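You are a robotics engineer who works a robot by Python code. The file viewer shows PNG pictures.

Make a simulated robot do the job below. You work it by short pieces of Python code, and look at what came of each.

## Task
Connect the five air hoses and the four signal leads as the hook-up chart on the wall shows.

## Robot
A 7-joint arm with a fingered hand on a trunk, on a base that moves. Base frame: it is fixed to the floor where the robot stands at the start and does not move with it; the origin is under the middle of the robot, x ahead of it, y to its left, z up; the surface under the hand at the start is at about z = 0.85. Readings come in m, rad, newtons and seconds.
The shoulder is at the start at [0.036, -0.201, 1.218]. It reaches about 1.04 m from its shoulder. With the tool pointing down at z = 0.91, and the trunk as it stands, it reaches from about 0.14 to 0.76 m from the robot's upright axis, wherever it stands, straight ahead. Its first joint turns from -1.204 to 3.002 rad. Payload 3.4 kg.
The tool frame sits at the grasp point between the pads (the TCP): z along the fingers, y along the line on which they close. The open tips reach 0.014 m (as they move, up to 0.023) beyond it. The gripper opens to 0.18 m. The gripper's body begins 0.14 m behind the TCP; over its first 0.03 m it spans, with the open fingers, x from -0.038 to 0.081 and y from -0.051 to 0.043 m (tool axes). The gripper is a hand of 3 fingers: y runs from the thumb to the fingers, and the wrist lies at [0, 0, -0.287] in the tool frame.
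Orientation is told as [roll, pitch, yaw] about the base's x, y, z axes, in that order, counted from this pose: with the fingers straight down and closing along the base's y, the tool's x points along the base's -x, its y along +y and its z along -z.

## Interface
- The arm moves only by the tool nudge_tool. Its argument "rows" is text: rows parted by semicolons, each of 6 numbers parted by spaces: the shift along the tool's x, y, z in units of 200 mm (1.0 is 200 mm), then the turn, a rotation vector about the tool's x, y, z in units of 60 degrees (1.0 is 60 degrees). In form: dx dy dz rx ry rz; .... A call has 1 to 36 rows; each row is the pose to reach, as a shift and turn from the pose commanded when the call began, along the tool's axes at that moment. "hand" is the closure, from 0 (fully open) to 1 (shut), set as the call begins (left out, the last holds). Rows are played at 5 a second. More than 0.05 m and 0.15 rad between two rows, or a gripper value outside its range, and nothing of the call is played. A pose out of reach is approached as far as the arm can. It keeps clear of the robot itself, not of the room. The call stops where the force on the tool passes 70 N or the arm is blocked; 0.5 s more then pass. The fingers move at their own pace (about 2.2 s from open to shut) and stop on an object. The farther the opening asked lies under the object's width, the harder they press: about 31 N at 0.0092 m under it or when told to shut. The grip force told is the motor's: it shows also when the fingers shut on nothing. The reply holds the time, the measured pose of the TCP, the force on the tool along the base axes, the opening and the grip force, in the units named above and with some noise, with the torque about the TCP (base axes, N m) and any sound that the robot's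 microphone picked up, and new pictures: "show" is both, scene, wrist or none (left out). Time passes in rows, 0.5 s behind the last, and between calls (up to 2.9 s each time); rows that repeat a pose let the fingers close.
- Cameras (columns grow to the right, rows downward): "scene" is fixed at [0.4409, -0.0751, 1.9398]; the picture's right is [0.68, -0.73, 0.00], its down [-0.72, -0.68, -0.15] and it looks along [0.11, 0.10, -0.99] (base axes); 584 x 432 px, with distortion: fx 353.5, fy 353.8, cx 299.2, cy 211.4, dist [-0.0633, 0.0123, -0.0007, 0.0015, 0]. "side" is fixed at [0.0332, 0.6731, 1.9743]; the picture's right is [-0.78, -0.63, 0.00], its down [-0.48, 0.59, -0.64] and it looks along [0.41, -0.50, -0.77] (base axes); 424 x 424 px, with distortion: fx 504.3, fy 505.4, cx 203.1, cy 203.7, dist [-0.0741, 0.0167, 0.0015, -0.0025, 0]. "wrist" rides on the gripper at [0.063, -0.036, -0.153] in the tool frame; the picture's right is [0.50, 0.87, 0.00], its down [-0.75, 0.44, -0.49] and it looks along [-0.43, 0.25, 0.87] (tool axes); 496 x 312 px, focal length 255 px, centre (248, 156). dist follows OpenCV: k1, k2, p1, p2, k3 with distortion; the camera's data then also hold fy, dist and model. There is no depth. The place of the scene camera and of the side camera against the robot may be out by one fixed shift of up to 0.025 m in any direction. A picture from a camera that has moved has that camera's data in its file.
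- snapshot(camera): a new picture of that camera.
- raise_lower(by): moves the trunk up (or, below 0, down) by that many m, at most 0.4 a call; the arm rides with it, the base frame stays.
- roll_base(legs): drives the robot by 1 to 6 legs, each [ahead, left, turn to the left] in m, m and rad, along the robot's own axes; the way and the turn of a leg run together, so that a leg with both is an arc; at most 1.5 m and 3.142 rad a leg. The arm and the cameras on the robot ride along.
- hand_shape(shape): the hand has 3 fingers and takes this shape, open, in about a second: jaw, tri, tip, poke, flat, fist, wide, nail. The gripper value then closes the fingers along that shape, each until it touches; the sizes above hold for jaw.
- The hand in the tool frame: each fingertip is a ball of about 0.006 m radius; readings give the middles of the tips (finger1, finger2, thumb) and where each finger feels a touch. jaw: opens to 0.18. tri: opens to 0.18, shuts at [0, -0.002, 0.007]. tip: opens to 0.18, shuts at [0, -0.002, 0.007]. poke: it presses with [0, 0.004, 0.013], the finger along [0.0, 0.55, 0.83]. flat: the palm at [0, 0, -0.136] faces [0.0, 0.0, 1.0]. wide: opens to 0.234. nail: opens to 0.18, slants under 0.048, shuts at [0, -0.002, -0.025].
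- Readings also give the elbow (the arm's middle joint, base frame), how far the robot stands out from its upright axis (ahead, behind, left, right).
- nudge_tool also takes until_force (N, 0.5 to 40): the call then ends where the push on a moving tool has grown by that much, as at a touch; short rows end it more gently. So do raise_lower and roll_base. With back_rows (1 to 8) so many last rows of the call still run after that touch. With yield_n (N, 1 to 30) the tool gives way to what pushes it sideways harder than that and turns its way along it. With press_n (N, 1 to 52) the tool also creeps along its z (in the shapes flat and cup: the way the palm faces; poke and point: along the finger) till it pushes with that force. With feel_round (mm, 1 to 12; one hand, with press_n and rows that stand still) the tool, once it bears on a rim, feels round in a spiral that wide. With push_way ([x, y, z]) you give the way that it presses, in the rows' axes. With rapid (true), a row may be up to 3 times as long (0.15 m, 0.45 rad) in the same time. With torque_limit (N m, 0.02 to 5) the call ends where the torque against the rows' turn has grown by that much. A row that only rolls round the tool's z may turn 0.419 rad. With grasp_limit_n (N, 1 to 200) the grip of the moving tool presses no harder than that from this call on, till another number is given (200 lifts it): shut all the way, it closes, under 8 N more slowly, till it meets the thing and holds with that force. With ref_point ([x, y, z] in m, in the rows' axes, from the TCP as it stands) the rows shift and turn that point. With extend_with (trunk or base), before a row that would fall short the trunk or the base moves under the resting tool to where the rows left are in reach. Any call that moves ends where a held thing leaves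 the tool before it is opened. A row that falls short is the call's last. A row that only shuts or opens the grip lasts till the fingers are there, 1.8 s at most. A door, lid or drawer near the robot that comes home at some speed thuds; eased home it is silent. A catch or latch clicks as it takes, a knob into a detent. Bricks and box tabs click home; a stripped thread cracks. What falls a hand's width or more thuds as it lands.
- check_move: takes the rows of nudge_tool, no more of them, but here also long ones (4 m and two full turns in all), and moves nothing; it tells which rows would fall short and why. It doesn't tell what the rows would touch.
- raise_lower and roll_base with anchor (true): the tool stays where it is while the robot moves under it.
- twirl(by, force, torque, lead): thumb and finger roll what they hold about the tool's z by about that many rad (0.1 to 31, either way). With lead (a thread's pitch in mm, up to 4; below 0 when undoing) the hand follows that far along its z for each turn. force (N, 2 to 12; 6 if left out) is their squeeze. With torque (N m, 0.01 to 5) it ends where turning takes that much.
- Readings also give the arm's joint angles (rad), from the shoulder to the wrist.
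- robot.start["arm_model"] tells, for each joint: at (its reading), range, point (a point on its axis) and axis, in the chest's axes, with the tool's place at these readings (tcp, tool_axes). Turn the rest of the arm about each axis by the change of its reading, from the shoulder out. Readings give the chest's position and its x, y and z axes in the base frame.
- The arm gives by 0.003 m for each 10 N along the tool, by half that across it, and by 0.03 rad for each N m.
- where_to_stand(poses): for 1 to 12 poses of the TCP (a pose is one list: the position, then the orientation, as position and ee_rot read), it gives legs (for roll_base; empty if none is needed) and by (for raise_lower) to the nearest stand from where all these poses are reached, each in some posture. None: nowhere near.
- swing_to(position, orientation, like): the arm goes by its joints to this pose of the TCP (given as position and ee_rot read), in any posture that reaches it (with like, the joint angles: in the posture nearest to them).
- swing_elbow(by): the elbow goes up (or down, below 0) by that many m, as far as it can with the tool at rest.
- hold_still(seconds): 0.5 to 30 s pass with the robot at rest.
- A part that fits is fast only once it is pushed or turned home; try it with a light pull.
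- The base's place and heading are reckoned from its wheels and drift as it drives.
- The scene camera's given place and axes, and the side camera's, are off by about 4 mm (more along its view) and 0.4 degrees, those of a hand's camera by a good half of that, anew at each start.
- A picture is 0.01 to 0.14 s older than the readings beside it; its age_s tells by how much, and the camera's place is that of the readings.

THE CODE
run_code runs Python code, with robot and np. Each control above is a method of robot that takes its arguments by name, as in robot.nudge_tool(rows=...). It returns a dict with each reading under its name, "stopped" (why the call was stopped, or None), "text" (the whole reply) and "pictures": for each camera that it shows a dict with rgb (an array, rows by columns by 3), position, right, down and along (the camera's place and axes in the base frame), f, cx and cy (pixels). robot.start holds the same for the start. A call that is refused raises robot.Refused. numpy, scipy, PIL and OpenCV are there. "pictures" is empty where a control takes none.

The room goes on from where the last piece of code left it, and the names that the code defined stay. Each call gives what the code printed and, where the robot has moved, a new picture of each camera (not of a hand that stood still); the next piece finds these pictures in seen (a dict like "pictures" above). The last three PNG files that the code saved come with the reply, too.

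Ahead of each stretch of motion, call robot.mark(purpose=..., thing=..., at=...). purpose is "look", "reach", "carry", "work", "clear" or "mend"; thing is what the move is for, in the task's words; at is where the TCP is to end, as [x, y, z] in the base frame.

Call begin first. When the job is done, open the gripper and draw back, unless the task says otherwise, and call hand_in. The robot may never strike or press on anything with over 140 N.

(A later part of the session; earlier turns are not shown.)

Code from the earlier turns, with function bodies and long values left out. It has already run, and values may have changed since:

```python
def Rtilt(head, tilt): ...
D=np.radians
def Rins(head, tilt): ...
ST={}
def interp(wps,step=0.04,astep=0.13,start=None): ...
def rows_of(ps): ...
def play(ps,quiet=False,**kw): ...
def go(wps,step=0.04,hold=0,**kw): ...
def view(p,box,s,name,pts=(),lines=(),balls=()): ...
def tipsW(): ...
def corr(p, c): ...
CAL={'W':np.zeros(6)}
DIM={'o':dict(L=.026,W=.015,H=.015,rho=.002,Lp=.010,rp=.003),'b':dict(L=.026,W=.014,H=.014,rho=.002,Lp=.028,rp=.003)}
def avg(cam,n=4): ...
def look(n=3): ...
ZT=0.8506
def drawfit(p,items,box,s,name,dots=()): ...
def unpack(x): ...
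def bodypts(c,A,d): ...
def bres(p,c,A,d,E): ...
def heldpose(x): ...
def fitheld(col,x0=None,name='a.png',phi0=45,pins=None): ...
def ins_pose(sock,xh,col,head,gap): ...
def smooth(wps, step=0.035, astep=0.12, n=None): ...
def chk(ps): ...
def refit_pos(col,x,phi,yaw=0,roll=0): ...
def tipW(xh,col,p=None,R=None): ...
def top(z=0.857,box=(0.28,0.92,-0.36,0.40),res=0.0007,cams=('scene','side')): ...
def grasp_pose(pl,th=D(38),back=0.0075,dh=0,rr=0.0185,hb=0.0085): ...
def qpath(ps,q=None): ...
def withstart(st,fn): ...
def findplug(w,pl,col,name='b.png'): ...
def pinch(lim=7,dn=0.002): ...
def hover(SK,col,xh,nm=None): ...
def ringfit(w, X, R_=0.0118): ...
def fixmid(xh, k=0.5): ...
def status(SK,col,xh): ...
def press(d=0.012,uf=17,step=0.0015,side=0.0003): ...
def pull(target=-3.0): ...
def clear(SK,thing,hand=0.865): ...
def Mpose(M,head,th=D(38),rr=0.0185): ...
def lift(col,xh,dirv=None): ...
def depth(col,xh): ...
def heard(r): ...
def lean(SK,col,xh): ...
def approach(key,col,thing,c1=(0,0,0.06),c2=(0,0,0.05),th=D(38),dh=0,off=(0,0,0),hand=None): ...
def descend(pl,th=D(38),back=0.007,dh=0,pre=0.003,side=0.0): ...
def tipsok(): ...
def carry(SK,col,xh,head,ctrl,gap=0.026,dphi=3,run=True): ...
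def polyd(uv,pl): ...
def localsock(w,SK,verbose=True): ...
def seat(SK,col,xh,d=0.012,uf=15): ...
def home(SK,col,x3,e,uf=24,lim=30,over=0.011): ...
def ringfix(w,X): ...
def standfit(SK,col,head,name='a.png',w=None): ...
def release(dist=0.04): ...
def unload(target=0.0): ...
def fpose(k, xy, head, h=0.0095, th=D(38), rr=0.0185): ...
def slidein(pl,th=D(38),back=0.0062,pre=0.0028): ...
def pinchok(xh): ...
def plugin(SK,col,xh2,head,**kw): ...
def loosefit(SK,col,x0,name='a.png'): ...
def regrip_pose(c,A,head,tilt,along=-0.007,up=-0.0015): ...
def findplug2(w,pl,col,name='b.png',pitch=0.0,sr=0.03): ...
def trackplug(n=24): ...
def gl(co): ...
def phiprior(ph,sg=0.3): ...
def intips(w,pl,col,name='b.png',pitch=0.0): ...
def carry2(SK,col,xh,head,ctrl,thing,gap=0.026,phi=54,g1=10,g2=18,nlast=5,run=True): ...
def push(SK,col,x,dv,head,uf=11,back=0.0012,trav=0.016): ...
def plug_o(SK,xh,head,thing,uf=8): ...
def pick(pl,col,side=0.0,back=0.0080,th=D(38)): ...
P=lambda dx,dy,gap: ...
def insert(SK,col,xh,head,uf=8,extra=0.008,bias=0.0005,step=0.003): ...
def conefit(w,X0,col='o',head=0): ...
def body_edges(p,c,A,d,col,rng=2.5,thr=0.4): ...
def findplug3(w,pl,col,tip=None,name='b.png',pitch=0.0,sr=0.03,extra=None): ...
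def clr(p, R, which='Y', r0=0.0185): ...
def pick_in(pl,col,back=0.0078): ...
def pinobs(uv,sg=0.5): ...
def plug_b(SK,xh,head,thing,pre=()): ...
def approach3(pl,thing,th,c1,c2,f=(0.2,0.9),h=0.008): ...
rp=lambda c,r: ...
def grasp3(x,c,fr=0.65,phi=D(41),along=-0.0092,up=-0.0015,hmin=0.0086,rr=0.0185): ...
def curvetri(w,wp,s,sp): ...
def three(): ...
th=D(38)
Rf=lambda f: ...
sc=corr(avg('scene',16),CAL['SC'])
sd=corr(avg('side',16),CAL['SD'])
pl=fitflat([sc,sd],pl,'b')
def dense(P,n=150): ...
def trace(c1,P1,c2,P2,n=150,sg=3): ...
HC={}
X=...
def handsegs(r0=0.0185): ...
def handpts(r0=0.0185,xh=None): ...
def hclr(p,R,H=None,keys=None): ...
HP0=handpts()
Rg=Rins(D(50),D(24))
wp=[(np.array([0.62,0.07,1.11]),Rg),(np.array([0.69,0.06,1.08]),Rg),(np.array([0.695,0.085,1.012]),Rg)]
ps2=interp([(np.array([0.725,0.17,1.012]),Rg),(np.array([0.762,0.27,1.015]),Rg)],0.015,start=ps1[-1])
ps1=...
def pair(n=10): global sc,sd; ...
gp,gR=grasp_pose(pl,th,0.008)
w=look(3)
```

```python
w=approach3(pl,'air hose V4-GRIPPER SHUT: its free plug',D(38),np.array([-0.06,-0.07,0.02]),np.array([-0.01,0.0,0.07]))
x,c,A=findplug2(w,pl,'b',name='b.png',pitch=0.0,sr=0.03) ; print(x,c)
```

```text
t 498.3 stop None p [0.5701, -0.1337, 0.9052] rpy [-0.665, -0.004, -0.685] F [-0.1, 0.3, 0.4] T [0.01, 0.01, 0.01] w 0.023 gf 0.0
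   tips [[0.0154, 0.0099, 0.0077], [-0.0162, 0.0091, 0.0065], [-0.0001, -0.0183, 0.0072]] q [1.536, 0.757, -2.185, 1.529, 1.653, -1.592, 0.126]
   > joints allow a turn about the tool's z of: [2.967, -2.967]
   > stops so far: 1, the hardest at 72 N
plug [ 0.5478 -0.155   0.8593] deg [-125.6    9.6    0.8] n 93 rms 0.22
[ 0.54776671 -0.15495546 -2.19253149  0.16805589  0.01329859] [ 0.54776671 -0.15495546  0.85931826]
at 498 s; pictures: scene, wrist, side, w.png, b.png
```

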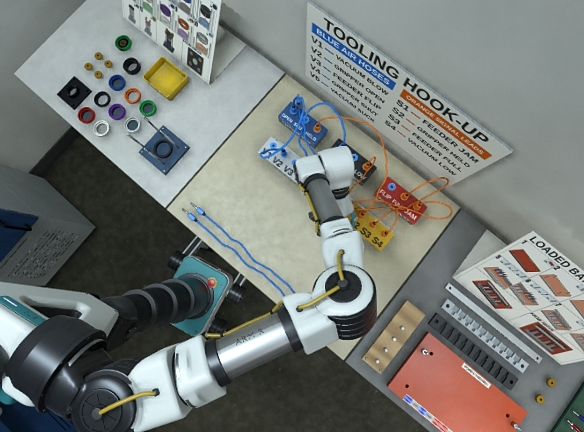

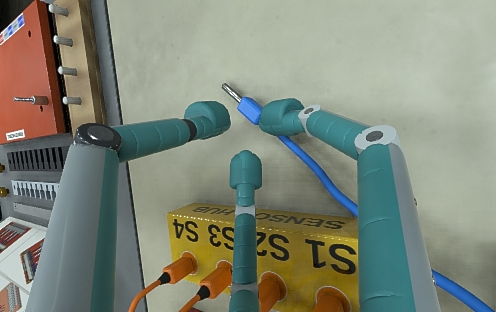

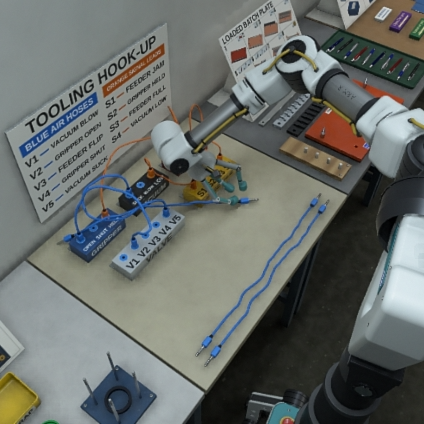

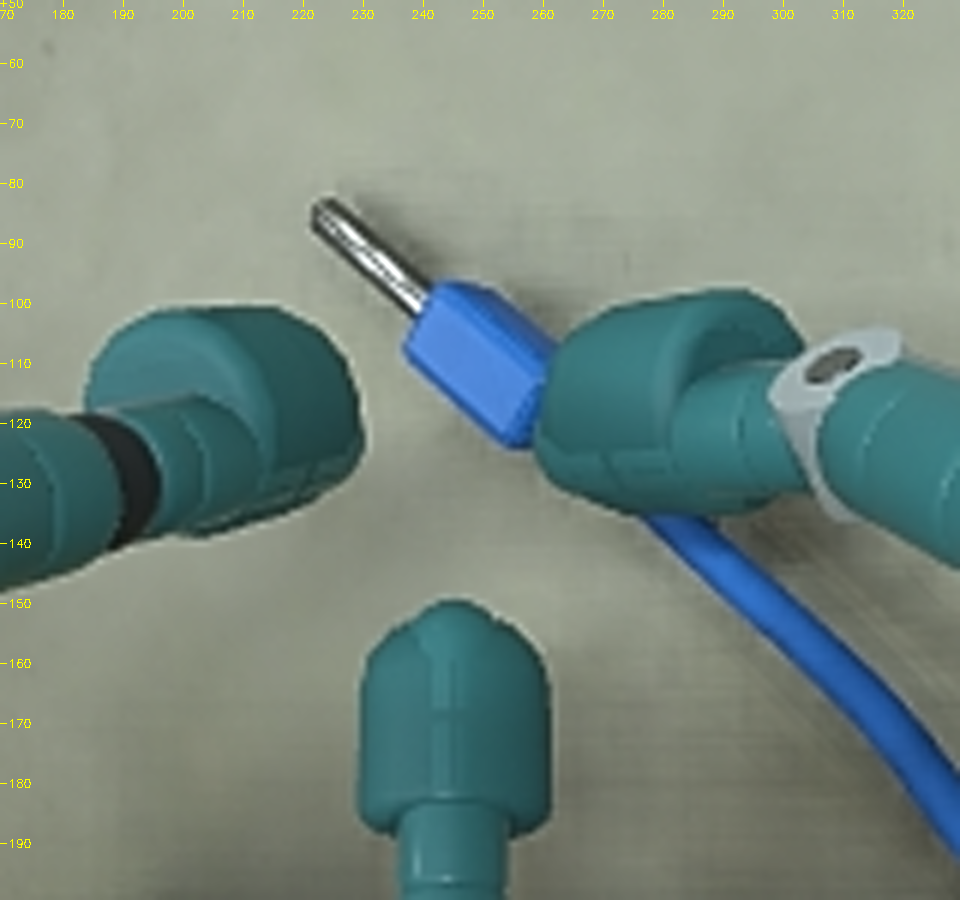

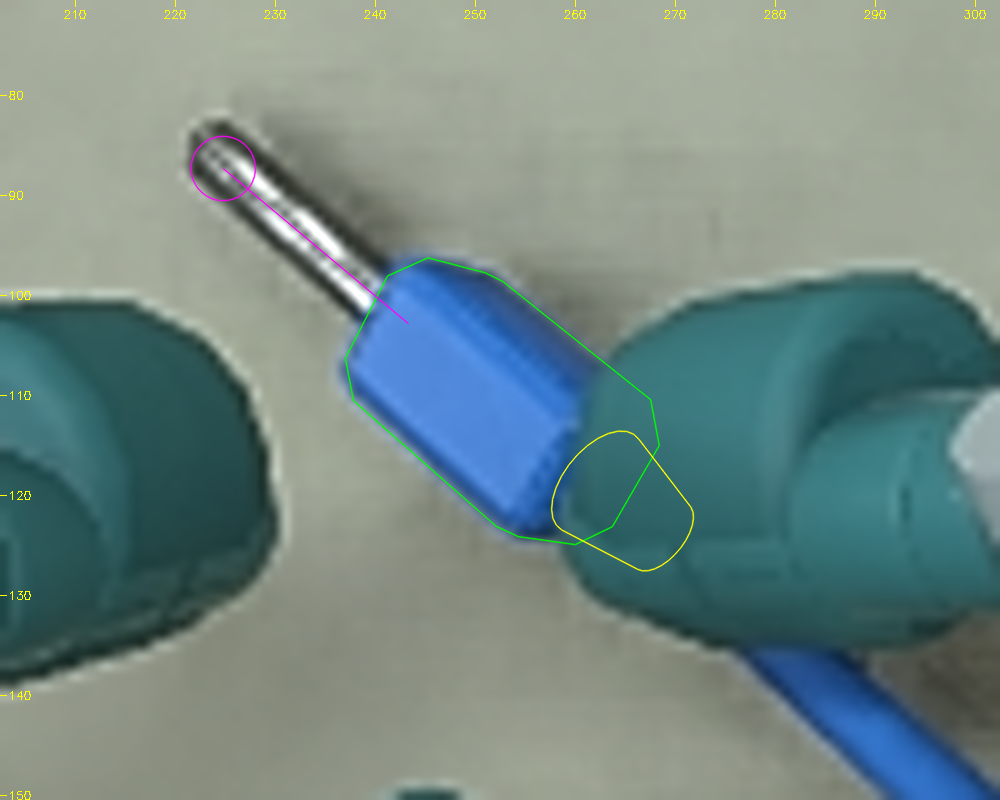

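```python
o=findplug3(w,np.r_[c[:2],x[2]],'b',tip=np.array([223.9,85.4]),pitch=x[3],sr=0.05); print(o[0],o[1])
x,c,A=o
gp,gR=grasp3(x,c,along=-0.0085); print(gp,clr(gp,gR),clr(gp-[0,0,0.003],gR),clr(gp,gR,'V'), np.degrees(np.arccos(-gR[2,2])))
print(DIM)
```

```text
plug [ 0.548  -0.155   0.8589] deg [-127.9    6.     2.9] n 97 rms 0.26
[ 0.54798111 -0.1550059  -2.23220041  0.10402345  0.05043979] [ 0.54798111 -0.1550059   0.85885645]
tip h [0.0071 0.0082]
[ 0.55098907 -0.15094108  0.87075839] 8.3 6.4 109.4 35.0801309786775
{'o': {'L': 0.026, 'W': 0.014, 'H': 0.014, 'rho': 0.0027, 'Lp': 0.01, 'rp': 0.0028, 'cr0': 0.0047, 'cr1': 0.0027, 'cl': 0.0082}, 'b': {'L': 0.026, 'W': 0.014, 'H': 0.014, 'rho': 0.0027, 'Lp': 0.03, 'rp': 0.003, 'cr0': 0.0049, 'cr1': 0.0033, 'cl': 0.0082}}
at 498 s; pictures: b.png
```

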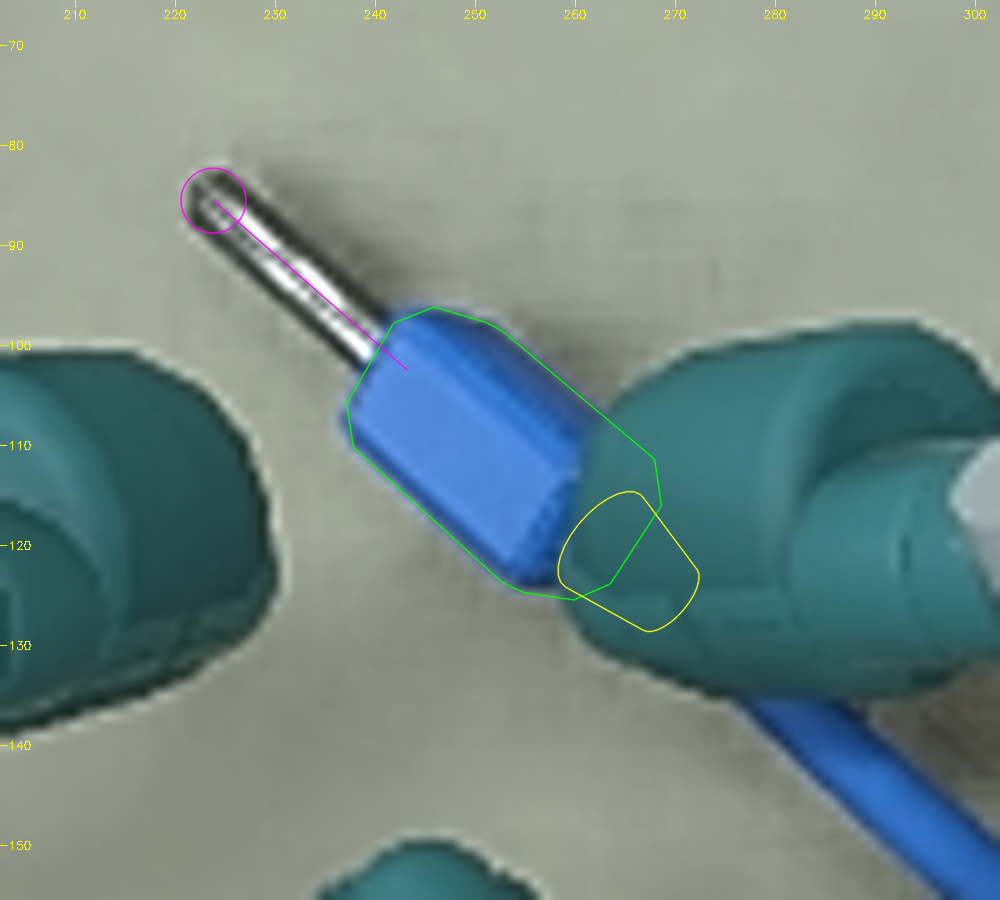

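```python
gp,gR=grasp3(x,c,along=-0.009,phi=D(42))
r=go([(gp-gR[:,2]*0.012+[0,0,0.002],gR,0.012),(gp+[0,0,0.002],gR,0.005),(gp-[0,0,0.0025],gR,0.0025)])
w=look(); print('tips h',[round(float(t[2]-ZT)*1e3,1) for t in tipsW()])
pl2,T=intips(w,np.r_[c[:2],x[2]],'b',pitch=x[3])
```

```text
tip h [0.0072 0.0082]
t 500.3 stop None p [0.5524, -0.1517, 0.8684] rpy [-0.626, -0.03, -0.662] F [-0.2, 0.9, 2.4] T [-0.02, -0.01, 0.0] w 0.0234 gf 0.1
   tips [[0.0149, 0.0076, 0.0067], [-0.0162, 0.0091, 0.0065], [-0.0001, -0.0183, 0.0072]] q [1.477, 0.824, -2.182, 1.606, 1.539, -1.518, 0.168]
   > touch: [[0.013, 0.0106, 0.0142], [-0.014, 0.0119, 0.014], -]
   > joints allow a turn about the tool's z of: [2.793, -3.142]
   > stops so far: 1, the hardest at 72 N
tips h [9.2, 9.4, 24.4]
plug [ 0.5464 -0.1574  0.8585] deg [-128.     4.6    0.6] n 175 rms 0.15
tips in plug frame [[-10.2, -14.5, 0.6], [-11.6, 16.6, 0.5], [9.7, 0.2, 17.4]]
at 500 s; pictures: scene, wrist, side, b.png
```

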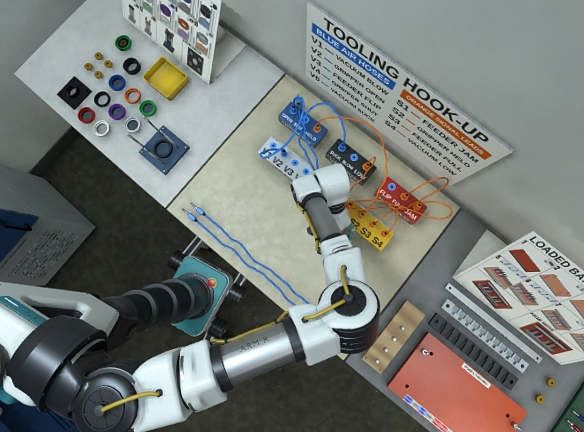

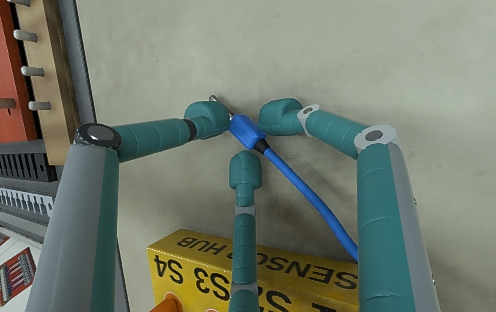

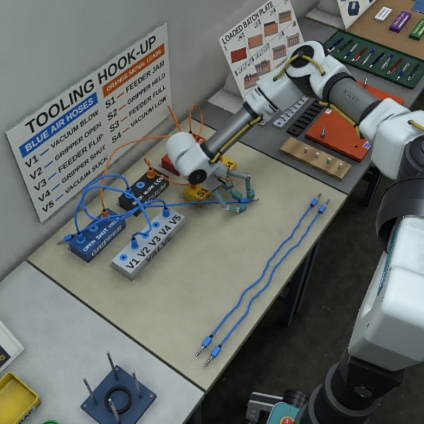

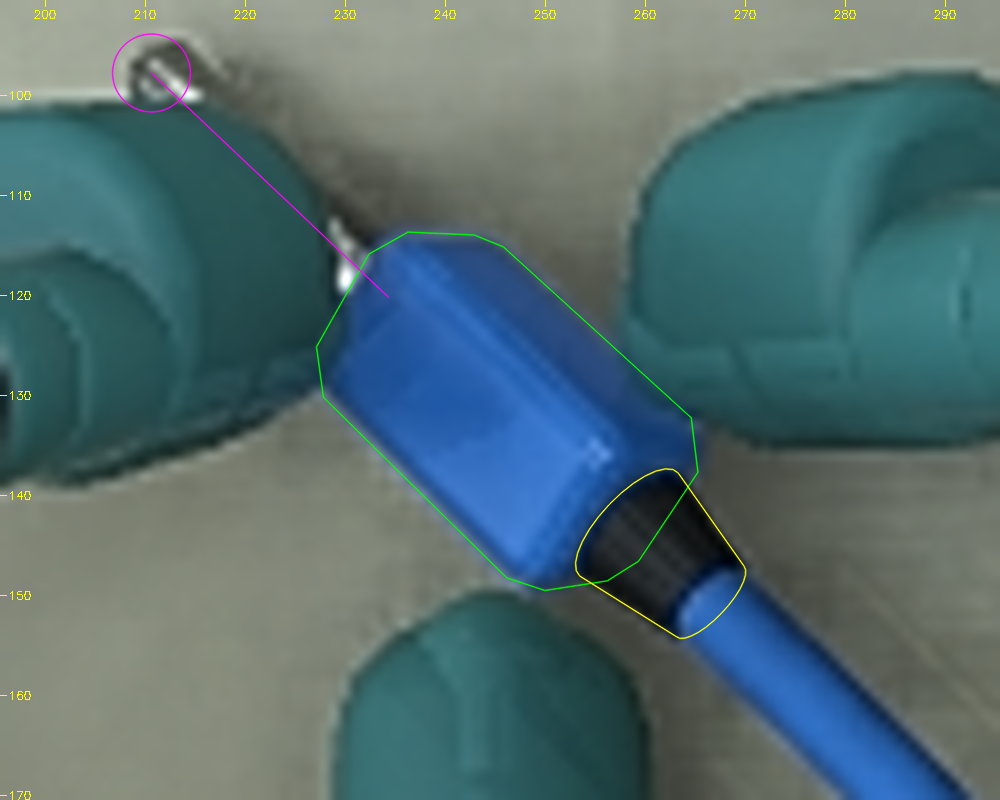

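```python
a=np.array([np.cos(pl2[2]),np.sin(pl2[2]),0]); n=np.array([-a[1],a[0],0]); p0=ST['cp'].copy(); dlt=a*0.0024-n*0.0008
r=play([(p0+dlt*0.7+[0,0,0.002],gR),(p0+dlt+[0,0,0.001],gR),(p0+dlt,gR)],quiet=True)
w=pinch(); xh0=fitheld('b',phi0=41); print(pinchok(xh0))
```

```text
t 502.2 stop None p [0.5502, -0.1515, 0.8663] rpy [-0.629, -0.029, -0.661] F [0.3, -1.5, 3.9] T [-0.03, 0.05, -0.04] w 0.0145 gf 5.4
   tips [[0.011, 0.0056, 0.007], [-0.0121, 0.0062, 0.0071], [0.0, -0.0121, 0.0073]] q [1.471, 0.826, -2.182, 1.606, 1.536, -1.517, 0.168]
   > mean force: [-0.23, 0.32, 4.68]
   > touch: [[0.0073, 0.0043, 0.0072], [-0.0064, 0.0058, 0.007], [0.0011, -0.009, 0.0093]]
   > joints allow a turn about the tool's z of: [2.793, -3.142]
   > stops so far: 1, the hardest at 72 N
tips h [8.0, 8.3, 18.5]
held: phi 37.9 yaw 0.1 roll 0.0 sd [0.9 0.3 0.8] tips in plug frame mm [[-5.0, -11.6, 1.4], [-5.4, 11.5, 0.9], [9.2, -0.6, 12.0]] n 86 42 rms 0.5
True
at 502 s; pictures: scene, wrist, side, a.png
```

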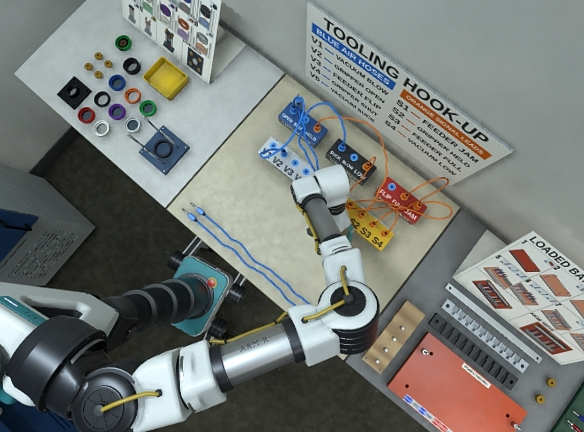

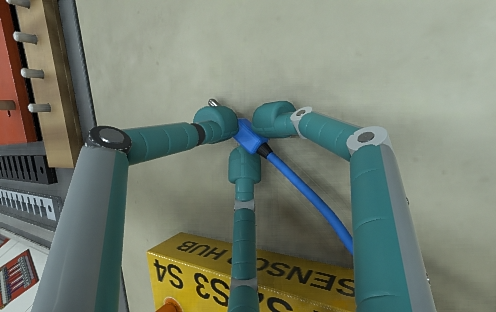

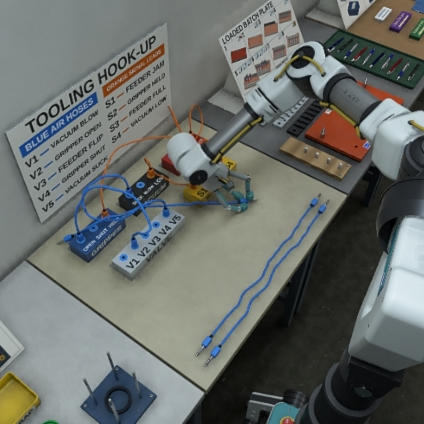

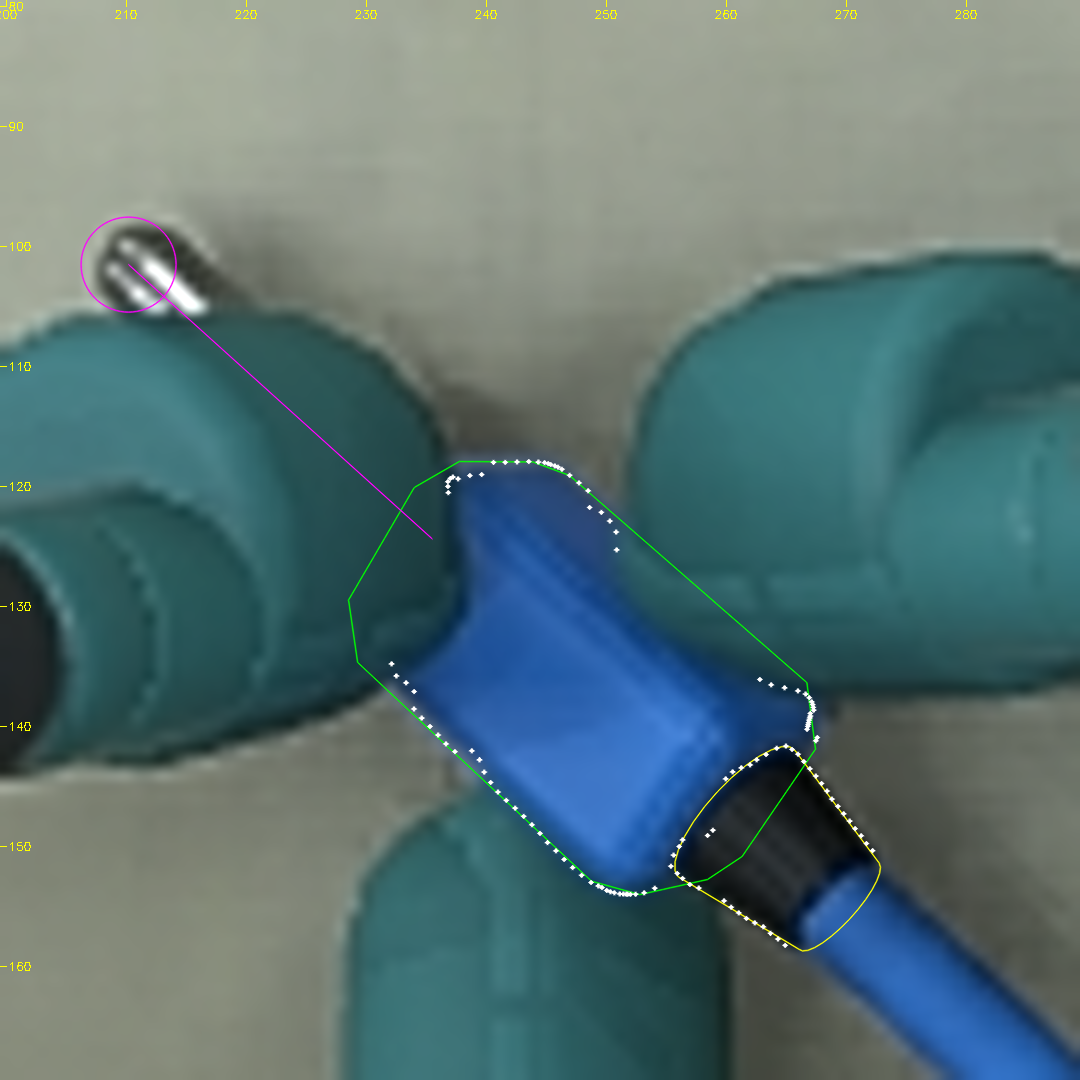

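```python
robot.mark(purpose='mend',thing='air hose V4-GRIPPER SHUT: draw its far plug out from behind the gripper block',at=[0.455,-0.27,1.0])
p0=ST['cp'].copy(); Rx=Rtilt(D(-128),D(22))
r=play([(p0+[0,0,0.004],gR),(p0+[-0.002,-0.002,0.014],gR)],grasp_limit_n=10,quiet=True)
ps=smooth([(p0+[-0.02,-0.025,0.06],gR),(np.array([0.455,-0.27,1.0]),Rx)],step=0.02)
r=play(ps,until_force=3.5)
def pair(n=8,b1=(260,85,400,290),b2=(40,150,290,280)):
    global sc,sd
    sc=corr(avg('scene',n),CAL['SC']); sd=corr(avg('side',n),CAL['SD']); ST['scene'],ST['side']=sc,sd
    view(sc,b1,5,'a.png'); view(sd,b2,5,'b.png')
pair()
```

```text
t 511.6 stop None p [0.454, -0.2709, 0.9975] rpy [-0.387, -0.001, -0.67] F [0.3, -0.5, -0.3] T [-0.02, 0.01, 0.02] w 0.011 gf 10.3
   tips [[0.0112, 0.0056, 0.0076], [-0.0107, 0.007, 0.0055], [0.0001, -0.006, 0.0066]] q [1.754, 1.562, -2.087, 2.178, 1.367, -1.686, -0.003]
   > touch: [[0.0067, 0.0056, 0.0069], [-0.0072, 0.007, 0.006], [0.0001, -0.0033, 0.0095]]
   > joints allow a turn about the tool's z of: [2.967, -2.967]
   > stops so far: 1, the hardest at 72 N
at 513 s; pictures: scene, wrist, side, a.png, b.png
```

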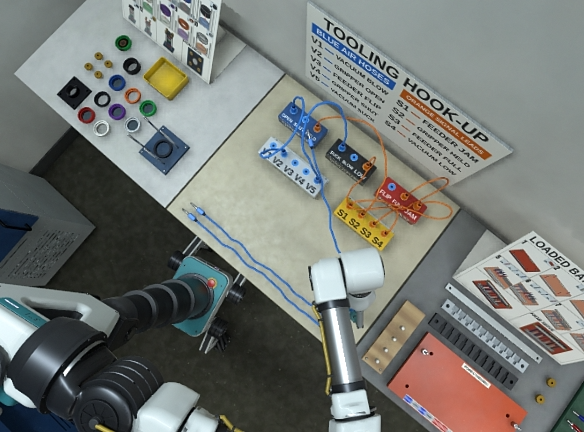

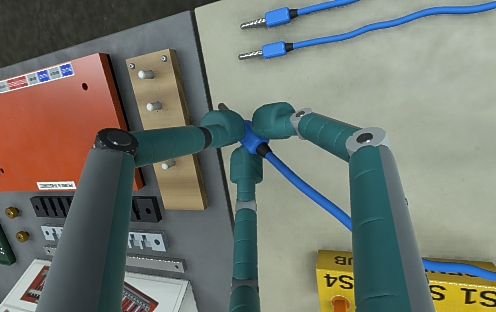

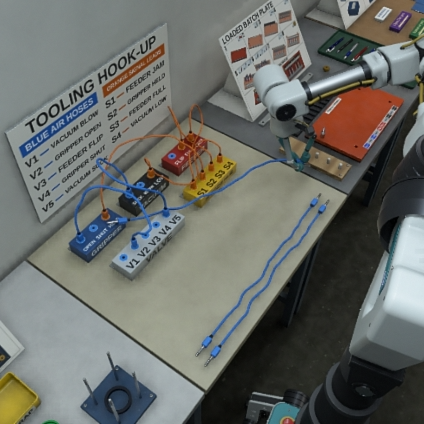

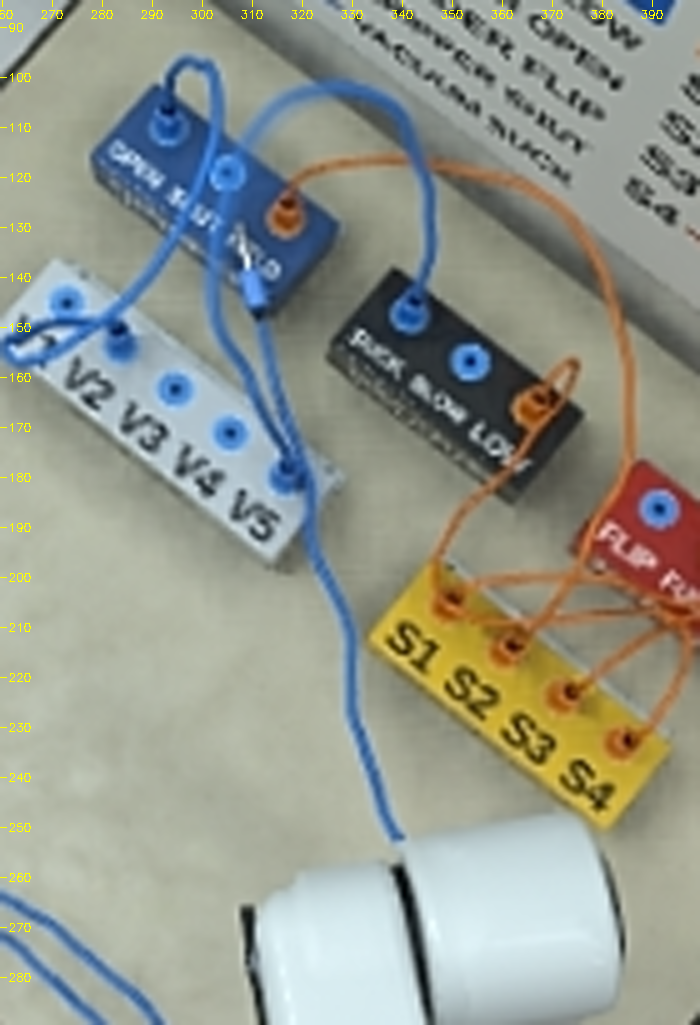

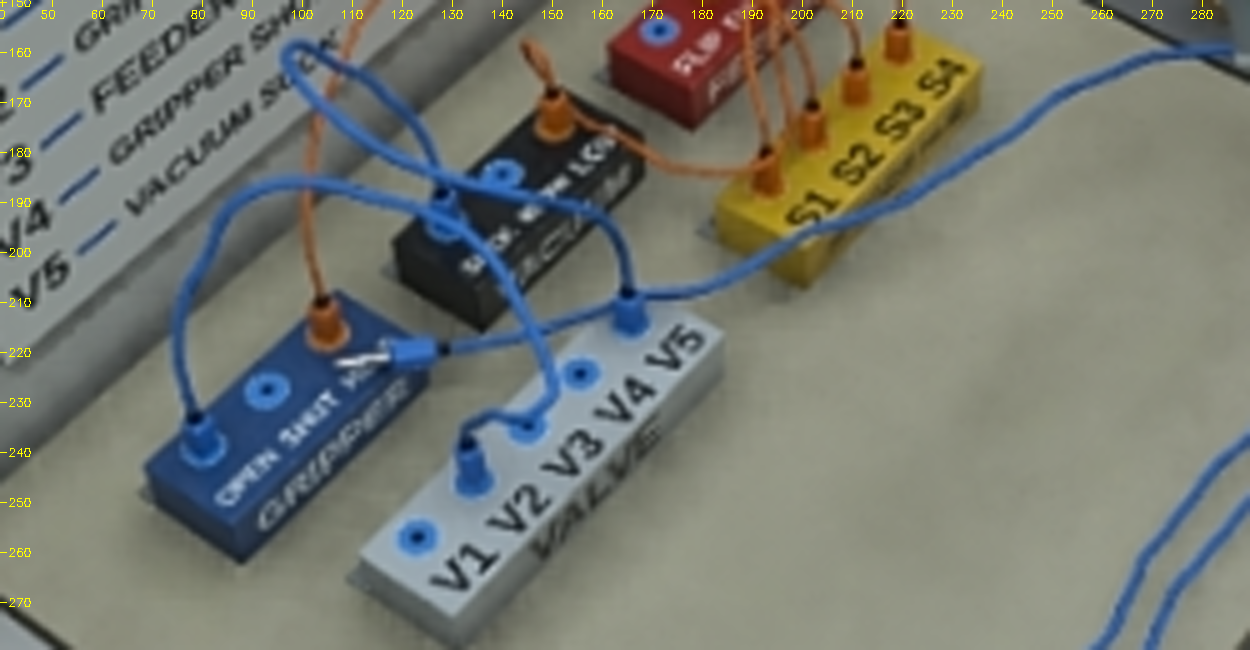

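```python
Rx2=Rtilt(D(-128),D(12)); Rx3=Rtilt(D(-130),D(0))
psA=smooth([(np.array([0.43,-0.34,1.06]),Rx),(np.array([0.385,-0.39,1.13]),Rx2)],step=0.02)
psB=interp([(np.array([0.34,-0.40,1.20]),Rx3)],0.02,start=psA[-1])
print(len(psA),len(psB),robot.check_move(rows=rows_of(psA+psB))['text'])
for (p,R),(q,e,m,el) in list(zip(psA+psB,qpath(psA+psB)))[::3]: print(p.round(3),(p-R[:,2]*0.287).round(3),np.round(q,2),round(float(np.max(np.abs(e))),4),np.round(el,2))
```

```text
11 5 every row is in reach
fingertips at the last pose, as now bent (base frame): [[0.335, -0.388, 1.191], [0.352, -0.401, 1.192], [0.335, -0.404, 1.192]]
[ 0.452 -0.277  1.006] [ 0.519 -0.192  1.272] [ 1.57  1.58 -1.89  2.16  1.37 -1.69 -0.05] 0.0 [ 0.22 -0.39  1.37]
[ 0.435 -0.317  1.043] [ 0.498 -0.237  1.312] [ 1.27  1.71 -1.51  2.19  1.41 -1.71 -0.16] 0.0 [ 0.18 -0.4   1.39]
[ 0.414 -0.353  1.083] [ 0.468 -0.284  1.356] [ 0.88  1.89 -1.12  2.21  1.52 -1.58 -0.29] 0.0 [ 0.13 -0.4   1.45]
[ 0.389 -0.385  1.123] [ 0.429 -0.334  1.403] [ 0.76  2.11 -1.02  2.2   1.68 -1.41 -0.46] 0.0 [ 0.08 -0.38  1.52]
[ 0.367 -0.394  1.158] [ 0.389 -0.366  1.443] [ 0.91  2.22 -1.07  2.2   1.78 -1.41 -0.59] 0.0 [ 0.03 -0.37  1.52]
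[ 0.34 -0.4   1.2 ] [ 0.34  -0.4    1.487] [ 1.16  2.3  -1.1   2.17  1.88 -1.54 -0.69] 0.0 [-0.03 -0.37  1.49]
at 516 s; pictures: scene, wrist, side
```

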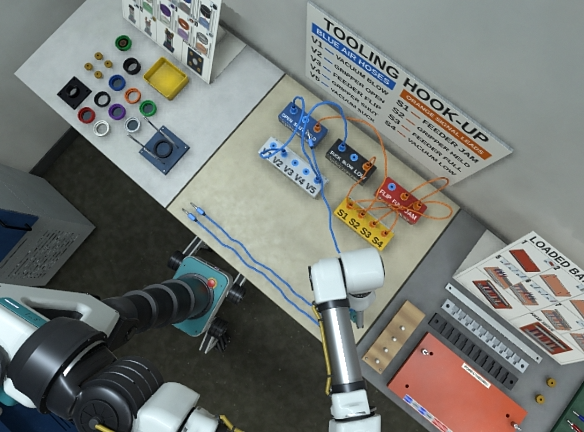

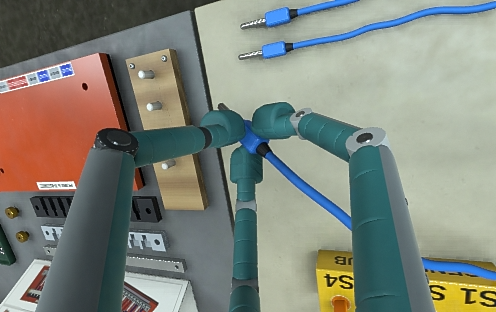

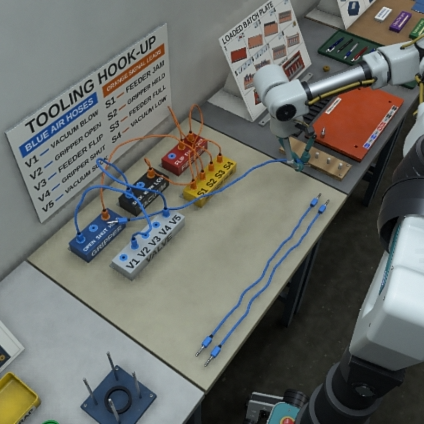

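```python
Rx2=Rtilt(D(-128),D(20)); Rx3=Rtilt(D(-130),D(14))
ps=smooth([(np.array([0.43,-0.34,1.04]),Rx),(np.array([0.385,-0.40,1.10]),Rx2),(np.array([0.335,-0.41,1.17]),Rx3)],step=0.02)
c=robot.check_move(rows=rows_of(ps))['text']; print(c)
if c.startswith('every'):
    robot.mark(purpose='mend',thing='air hose V4-GRIPPER SHUT: draw its far plug out to the front',at=[0.335,-0.41,1.17])
    r=play(ps,until_force=3.5); pair(b1=(260,85,400,330),b2=(40,110,360,290))
```

```text
every row is in reach
fingertips at the last pose, as now bent (base frame): [[0.328, -0.4, 1.159], [0.346, -0.413, 1.16], [0.329, -0.415, 1.163]]
t 531.3 stop None p [0.334, -0.4099, 1.168] rpy [-0.249, -0.001, -0.701] F [-0.4, 0.6, -0.2] T [-0.01, -0.01, -0.01] w 0.011 gf 10.1
   tips [[0.0109, 0.0055, 0.0066], [-0.0107, 0.007, 0.0055], [0.0001, -0.006, 0.0066]] q [1.419, 2.14, -1.3, 2.271, 1.599, -1.847, -0.492]
   > touch: [[0.0065, 0.006, 0.0076], [-0.0065, 0.0075, 0.0071], [-0.0001, -0.0034, 0.0105]]
   > joints allow a turn about the tool's z of: [3.491, -2.443]
   > stops so far: 1, the hardest at 72 N
at 533 s; pictures: scene, wrist, side, a.png, b.png
```

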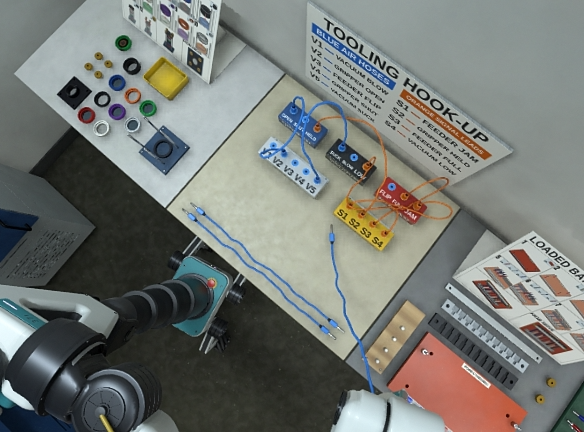

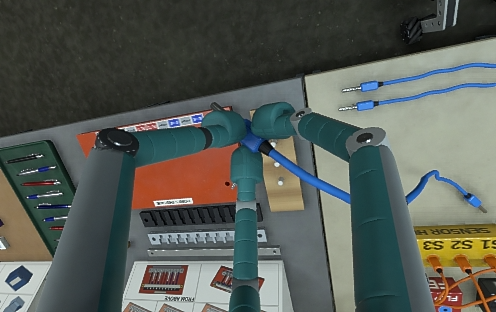

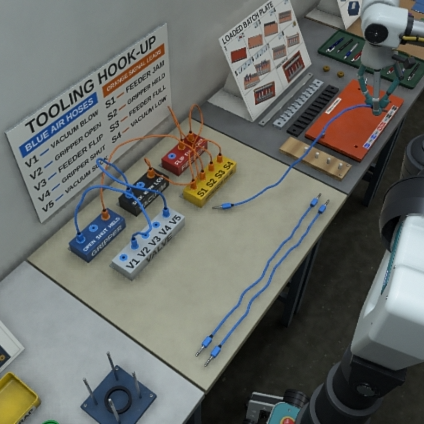

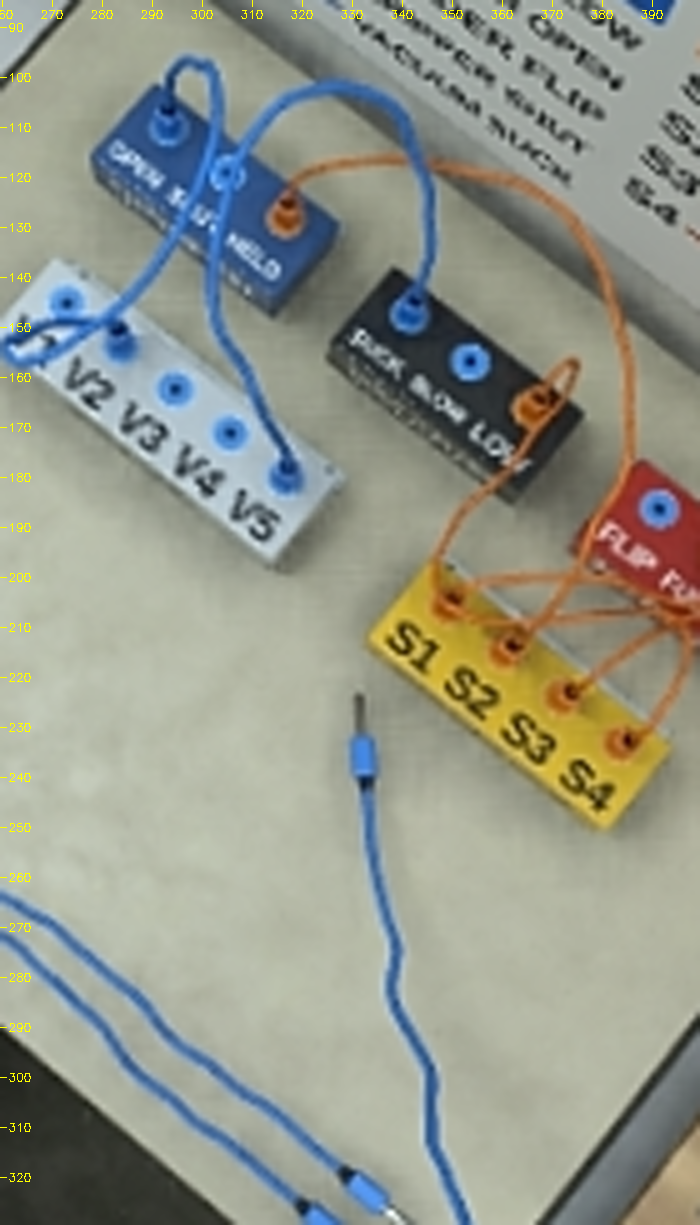

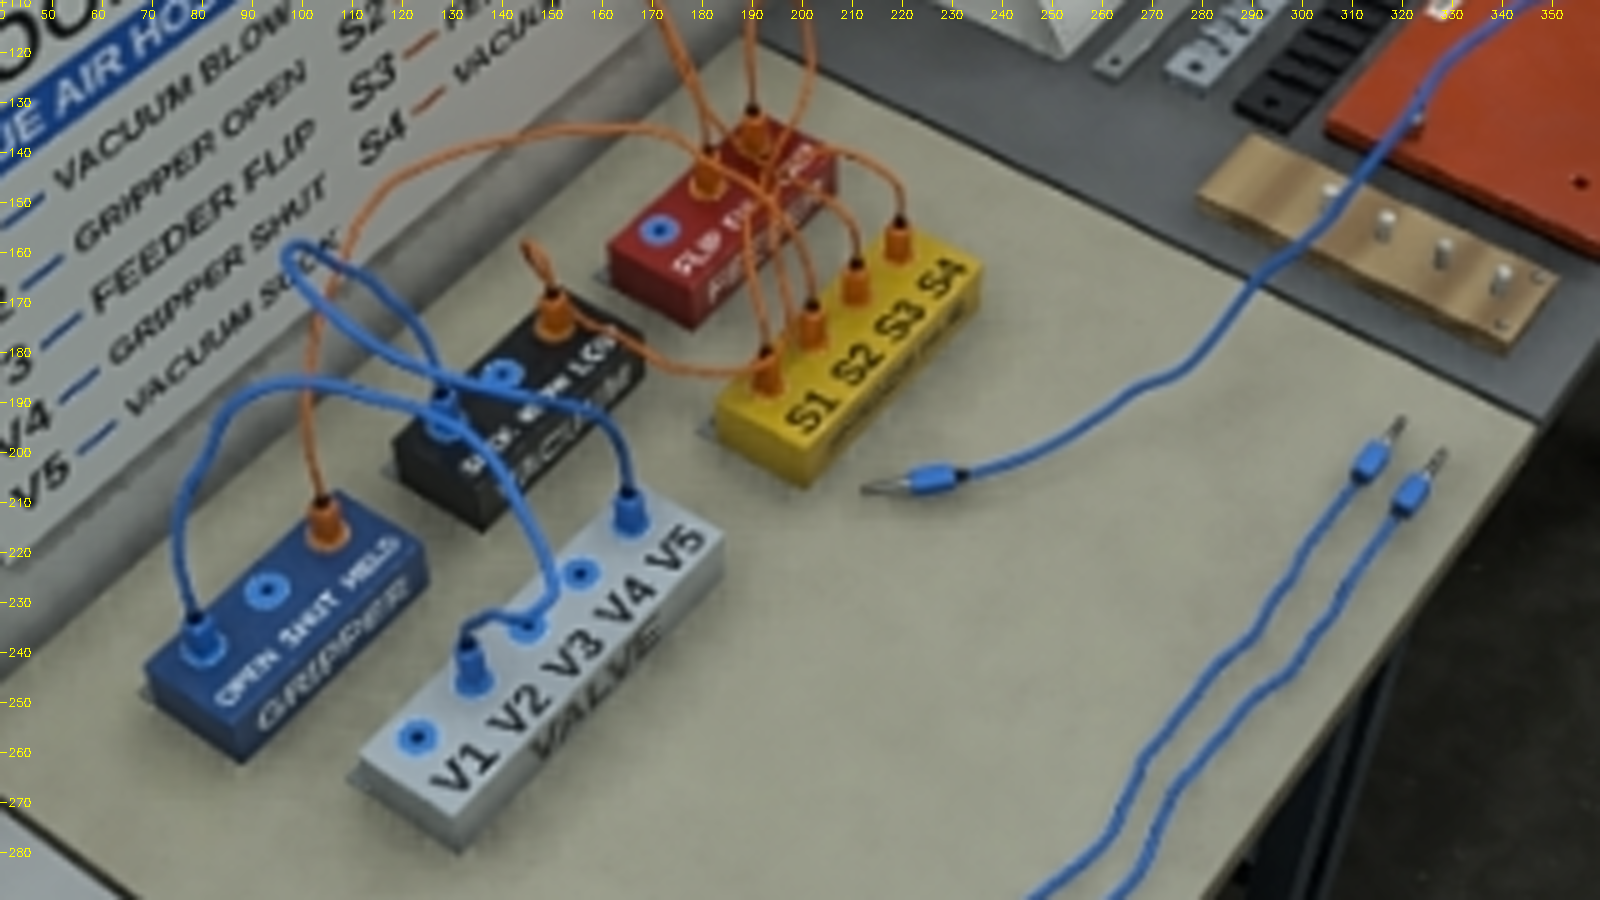

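```python
sc=corr(avg('scene',20),CAL['SC']); sd=corr(avg('side',20),CAL['SD']); SC0,SD0=sc,sd
view(sc,(335,105,465,245),8,'a.png'); view(sd,(95,85,240,200),8,'b.png')
HC['h2']=trace(sc,[(343,144),(345,133),(344.5,122),(341,111),(335,104),(326,102),(317,104),(310,111),(305,121),(302.5,133),(302,145),(306,154),(311,164),(315.5,172),(317.5,177)],
 sd,[(128,187),(124,178),(117,168),(108,162),(101,158.5),(97,160),(99,166),(107,174),(118,181),(131,186),(145,189),(156,191),(162,196),(165,203),(165.5,208)]); print(HC['h2'][::6].round(3))
HC['h1']=trace(sc,[(293.5,105.5),(294,100),(298,96.5),(302,100),(303,108),(302,116),(299.5,123),(295,132),(289,141),(282,148),(275,153),(267,156.5),(261,156),(261,152.5),(268,149.5),(276,148.7),(283,149.5)],
 sd,[(78.5,232),(75.5,222),(76,210),(81,200),(86,190),(93,186.5),(102,186),(115,189),(128,194),(138,203),(144,212),(149,222),(150,228),(146,232.5),(138,232.5),(133,236)]); print(HC['h1'][::6].round(3))
del HC['h3']
```

```text
len 0.480  ray miss mean 0.5 max 3.8 mm
[[0.803 0.056 0.928]
 [0.807 0.06  0.958]
 [0.811 0.066 0.987]
 [0.818 0.078 1.014]
 [0.823 0.093 1.039]
 [0.821 0.111 1.063]
 [0.808 0.131 1.08 ]
 [0.785 0.147 1.092]
 [0.757 0.152 1.09 ]
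 [0.73  0.147 1.079]
 [0.706 0.134 1.066]
 [0.684 0.117 1.054]
 [0.675 0.095 1.036]
 [0.671 0.074 1.015]
 [0.67  0.059 0.989]
 [0.671 0.05  0.961]]
len 0.461  ray miss mean 0.4 max 1.9 mm
[[0.792 0.25  0.929]
 [0.793 0.248 0.958]
 [0.793 0.239 0.987]
 [0.788 0.227 1.014]
 [0.781 0.213 1.04 ]
 [0.771 0.195 1.061]
 [0.75  0.174 1.064]
 [0.724 0.16  1.06 ]
 [0.695 0.151 1.059]
 [0.667 0.148 1.051]
 [0.639 0.152 1.039]
 [0.613 0.162 1.03 ]
 [0.594 0.182 1.023]
 [0.614 0.189 1.005]
 [0.633 0.185 0.982]
 [0.65  0.18  0.958]]
at 541 s; pictures: a.png, b.png
```

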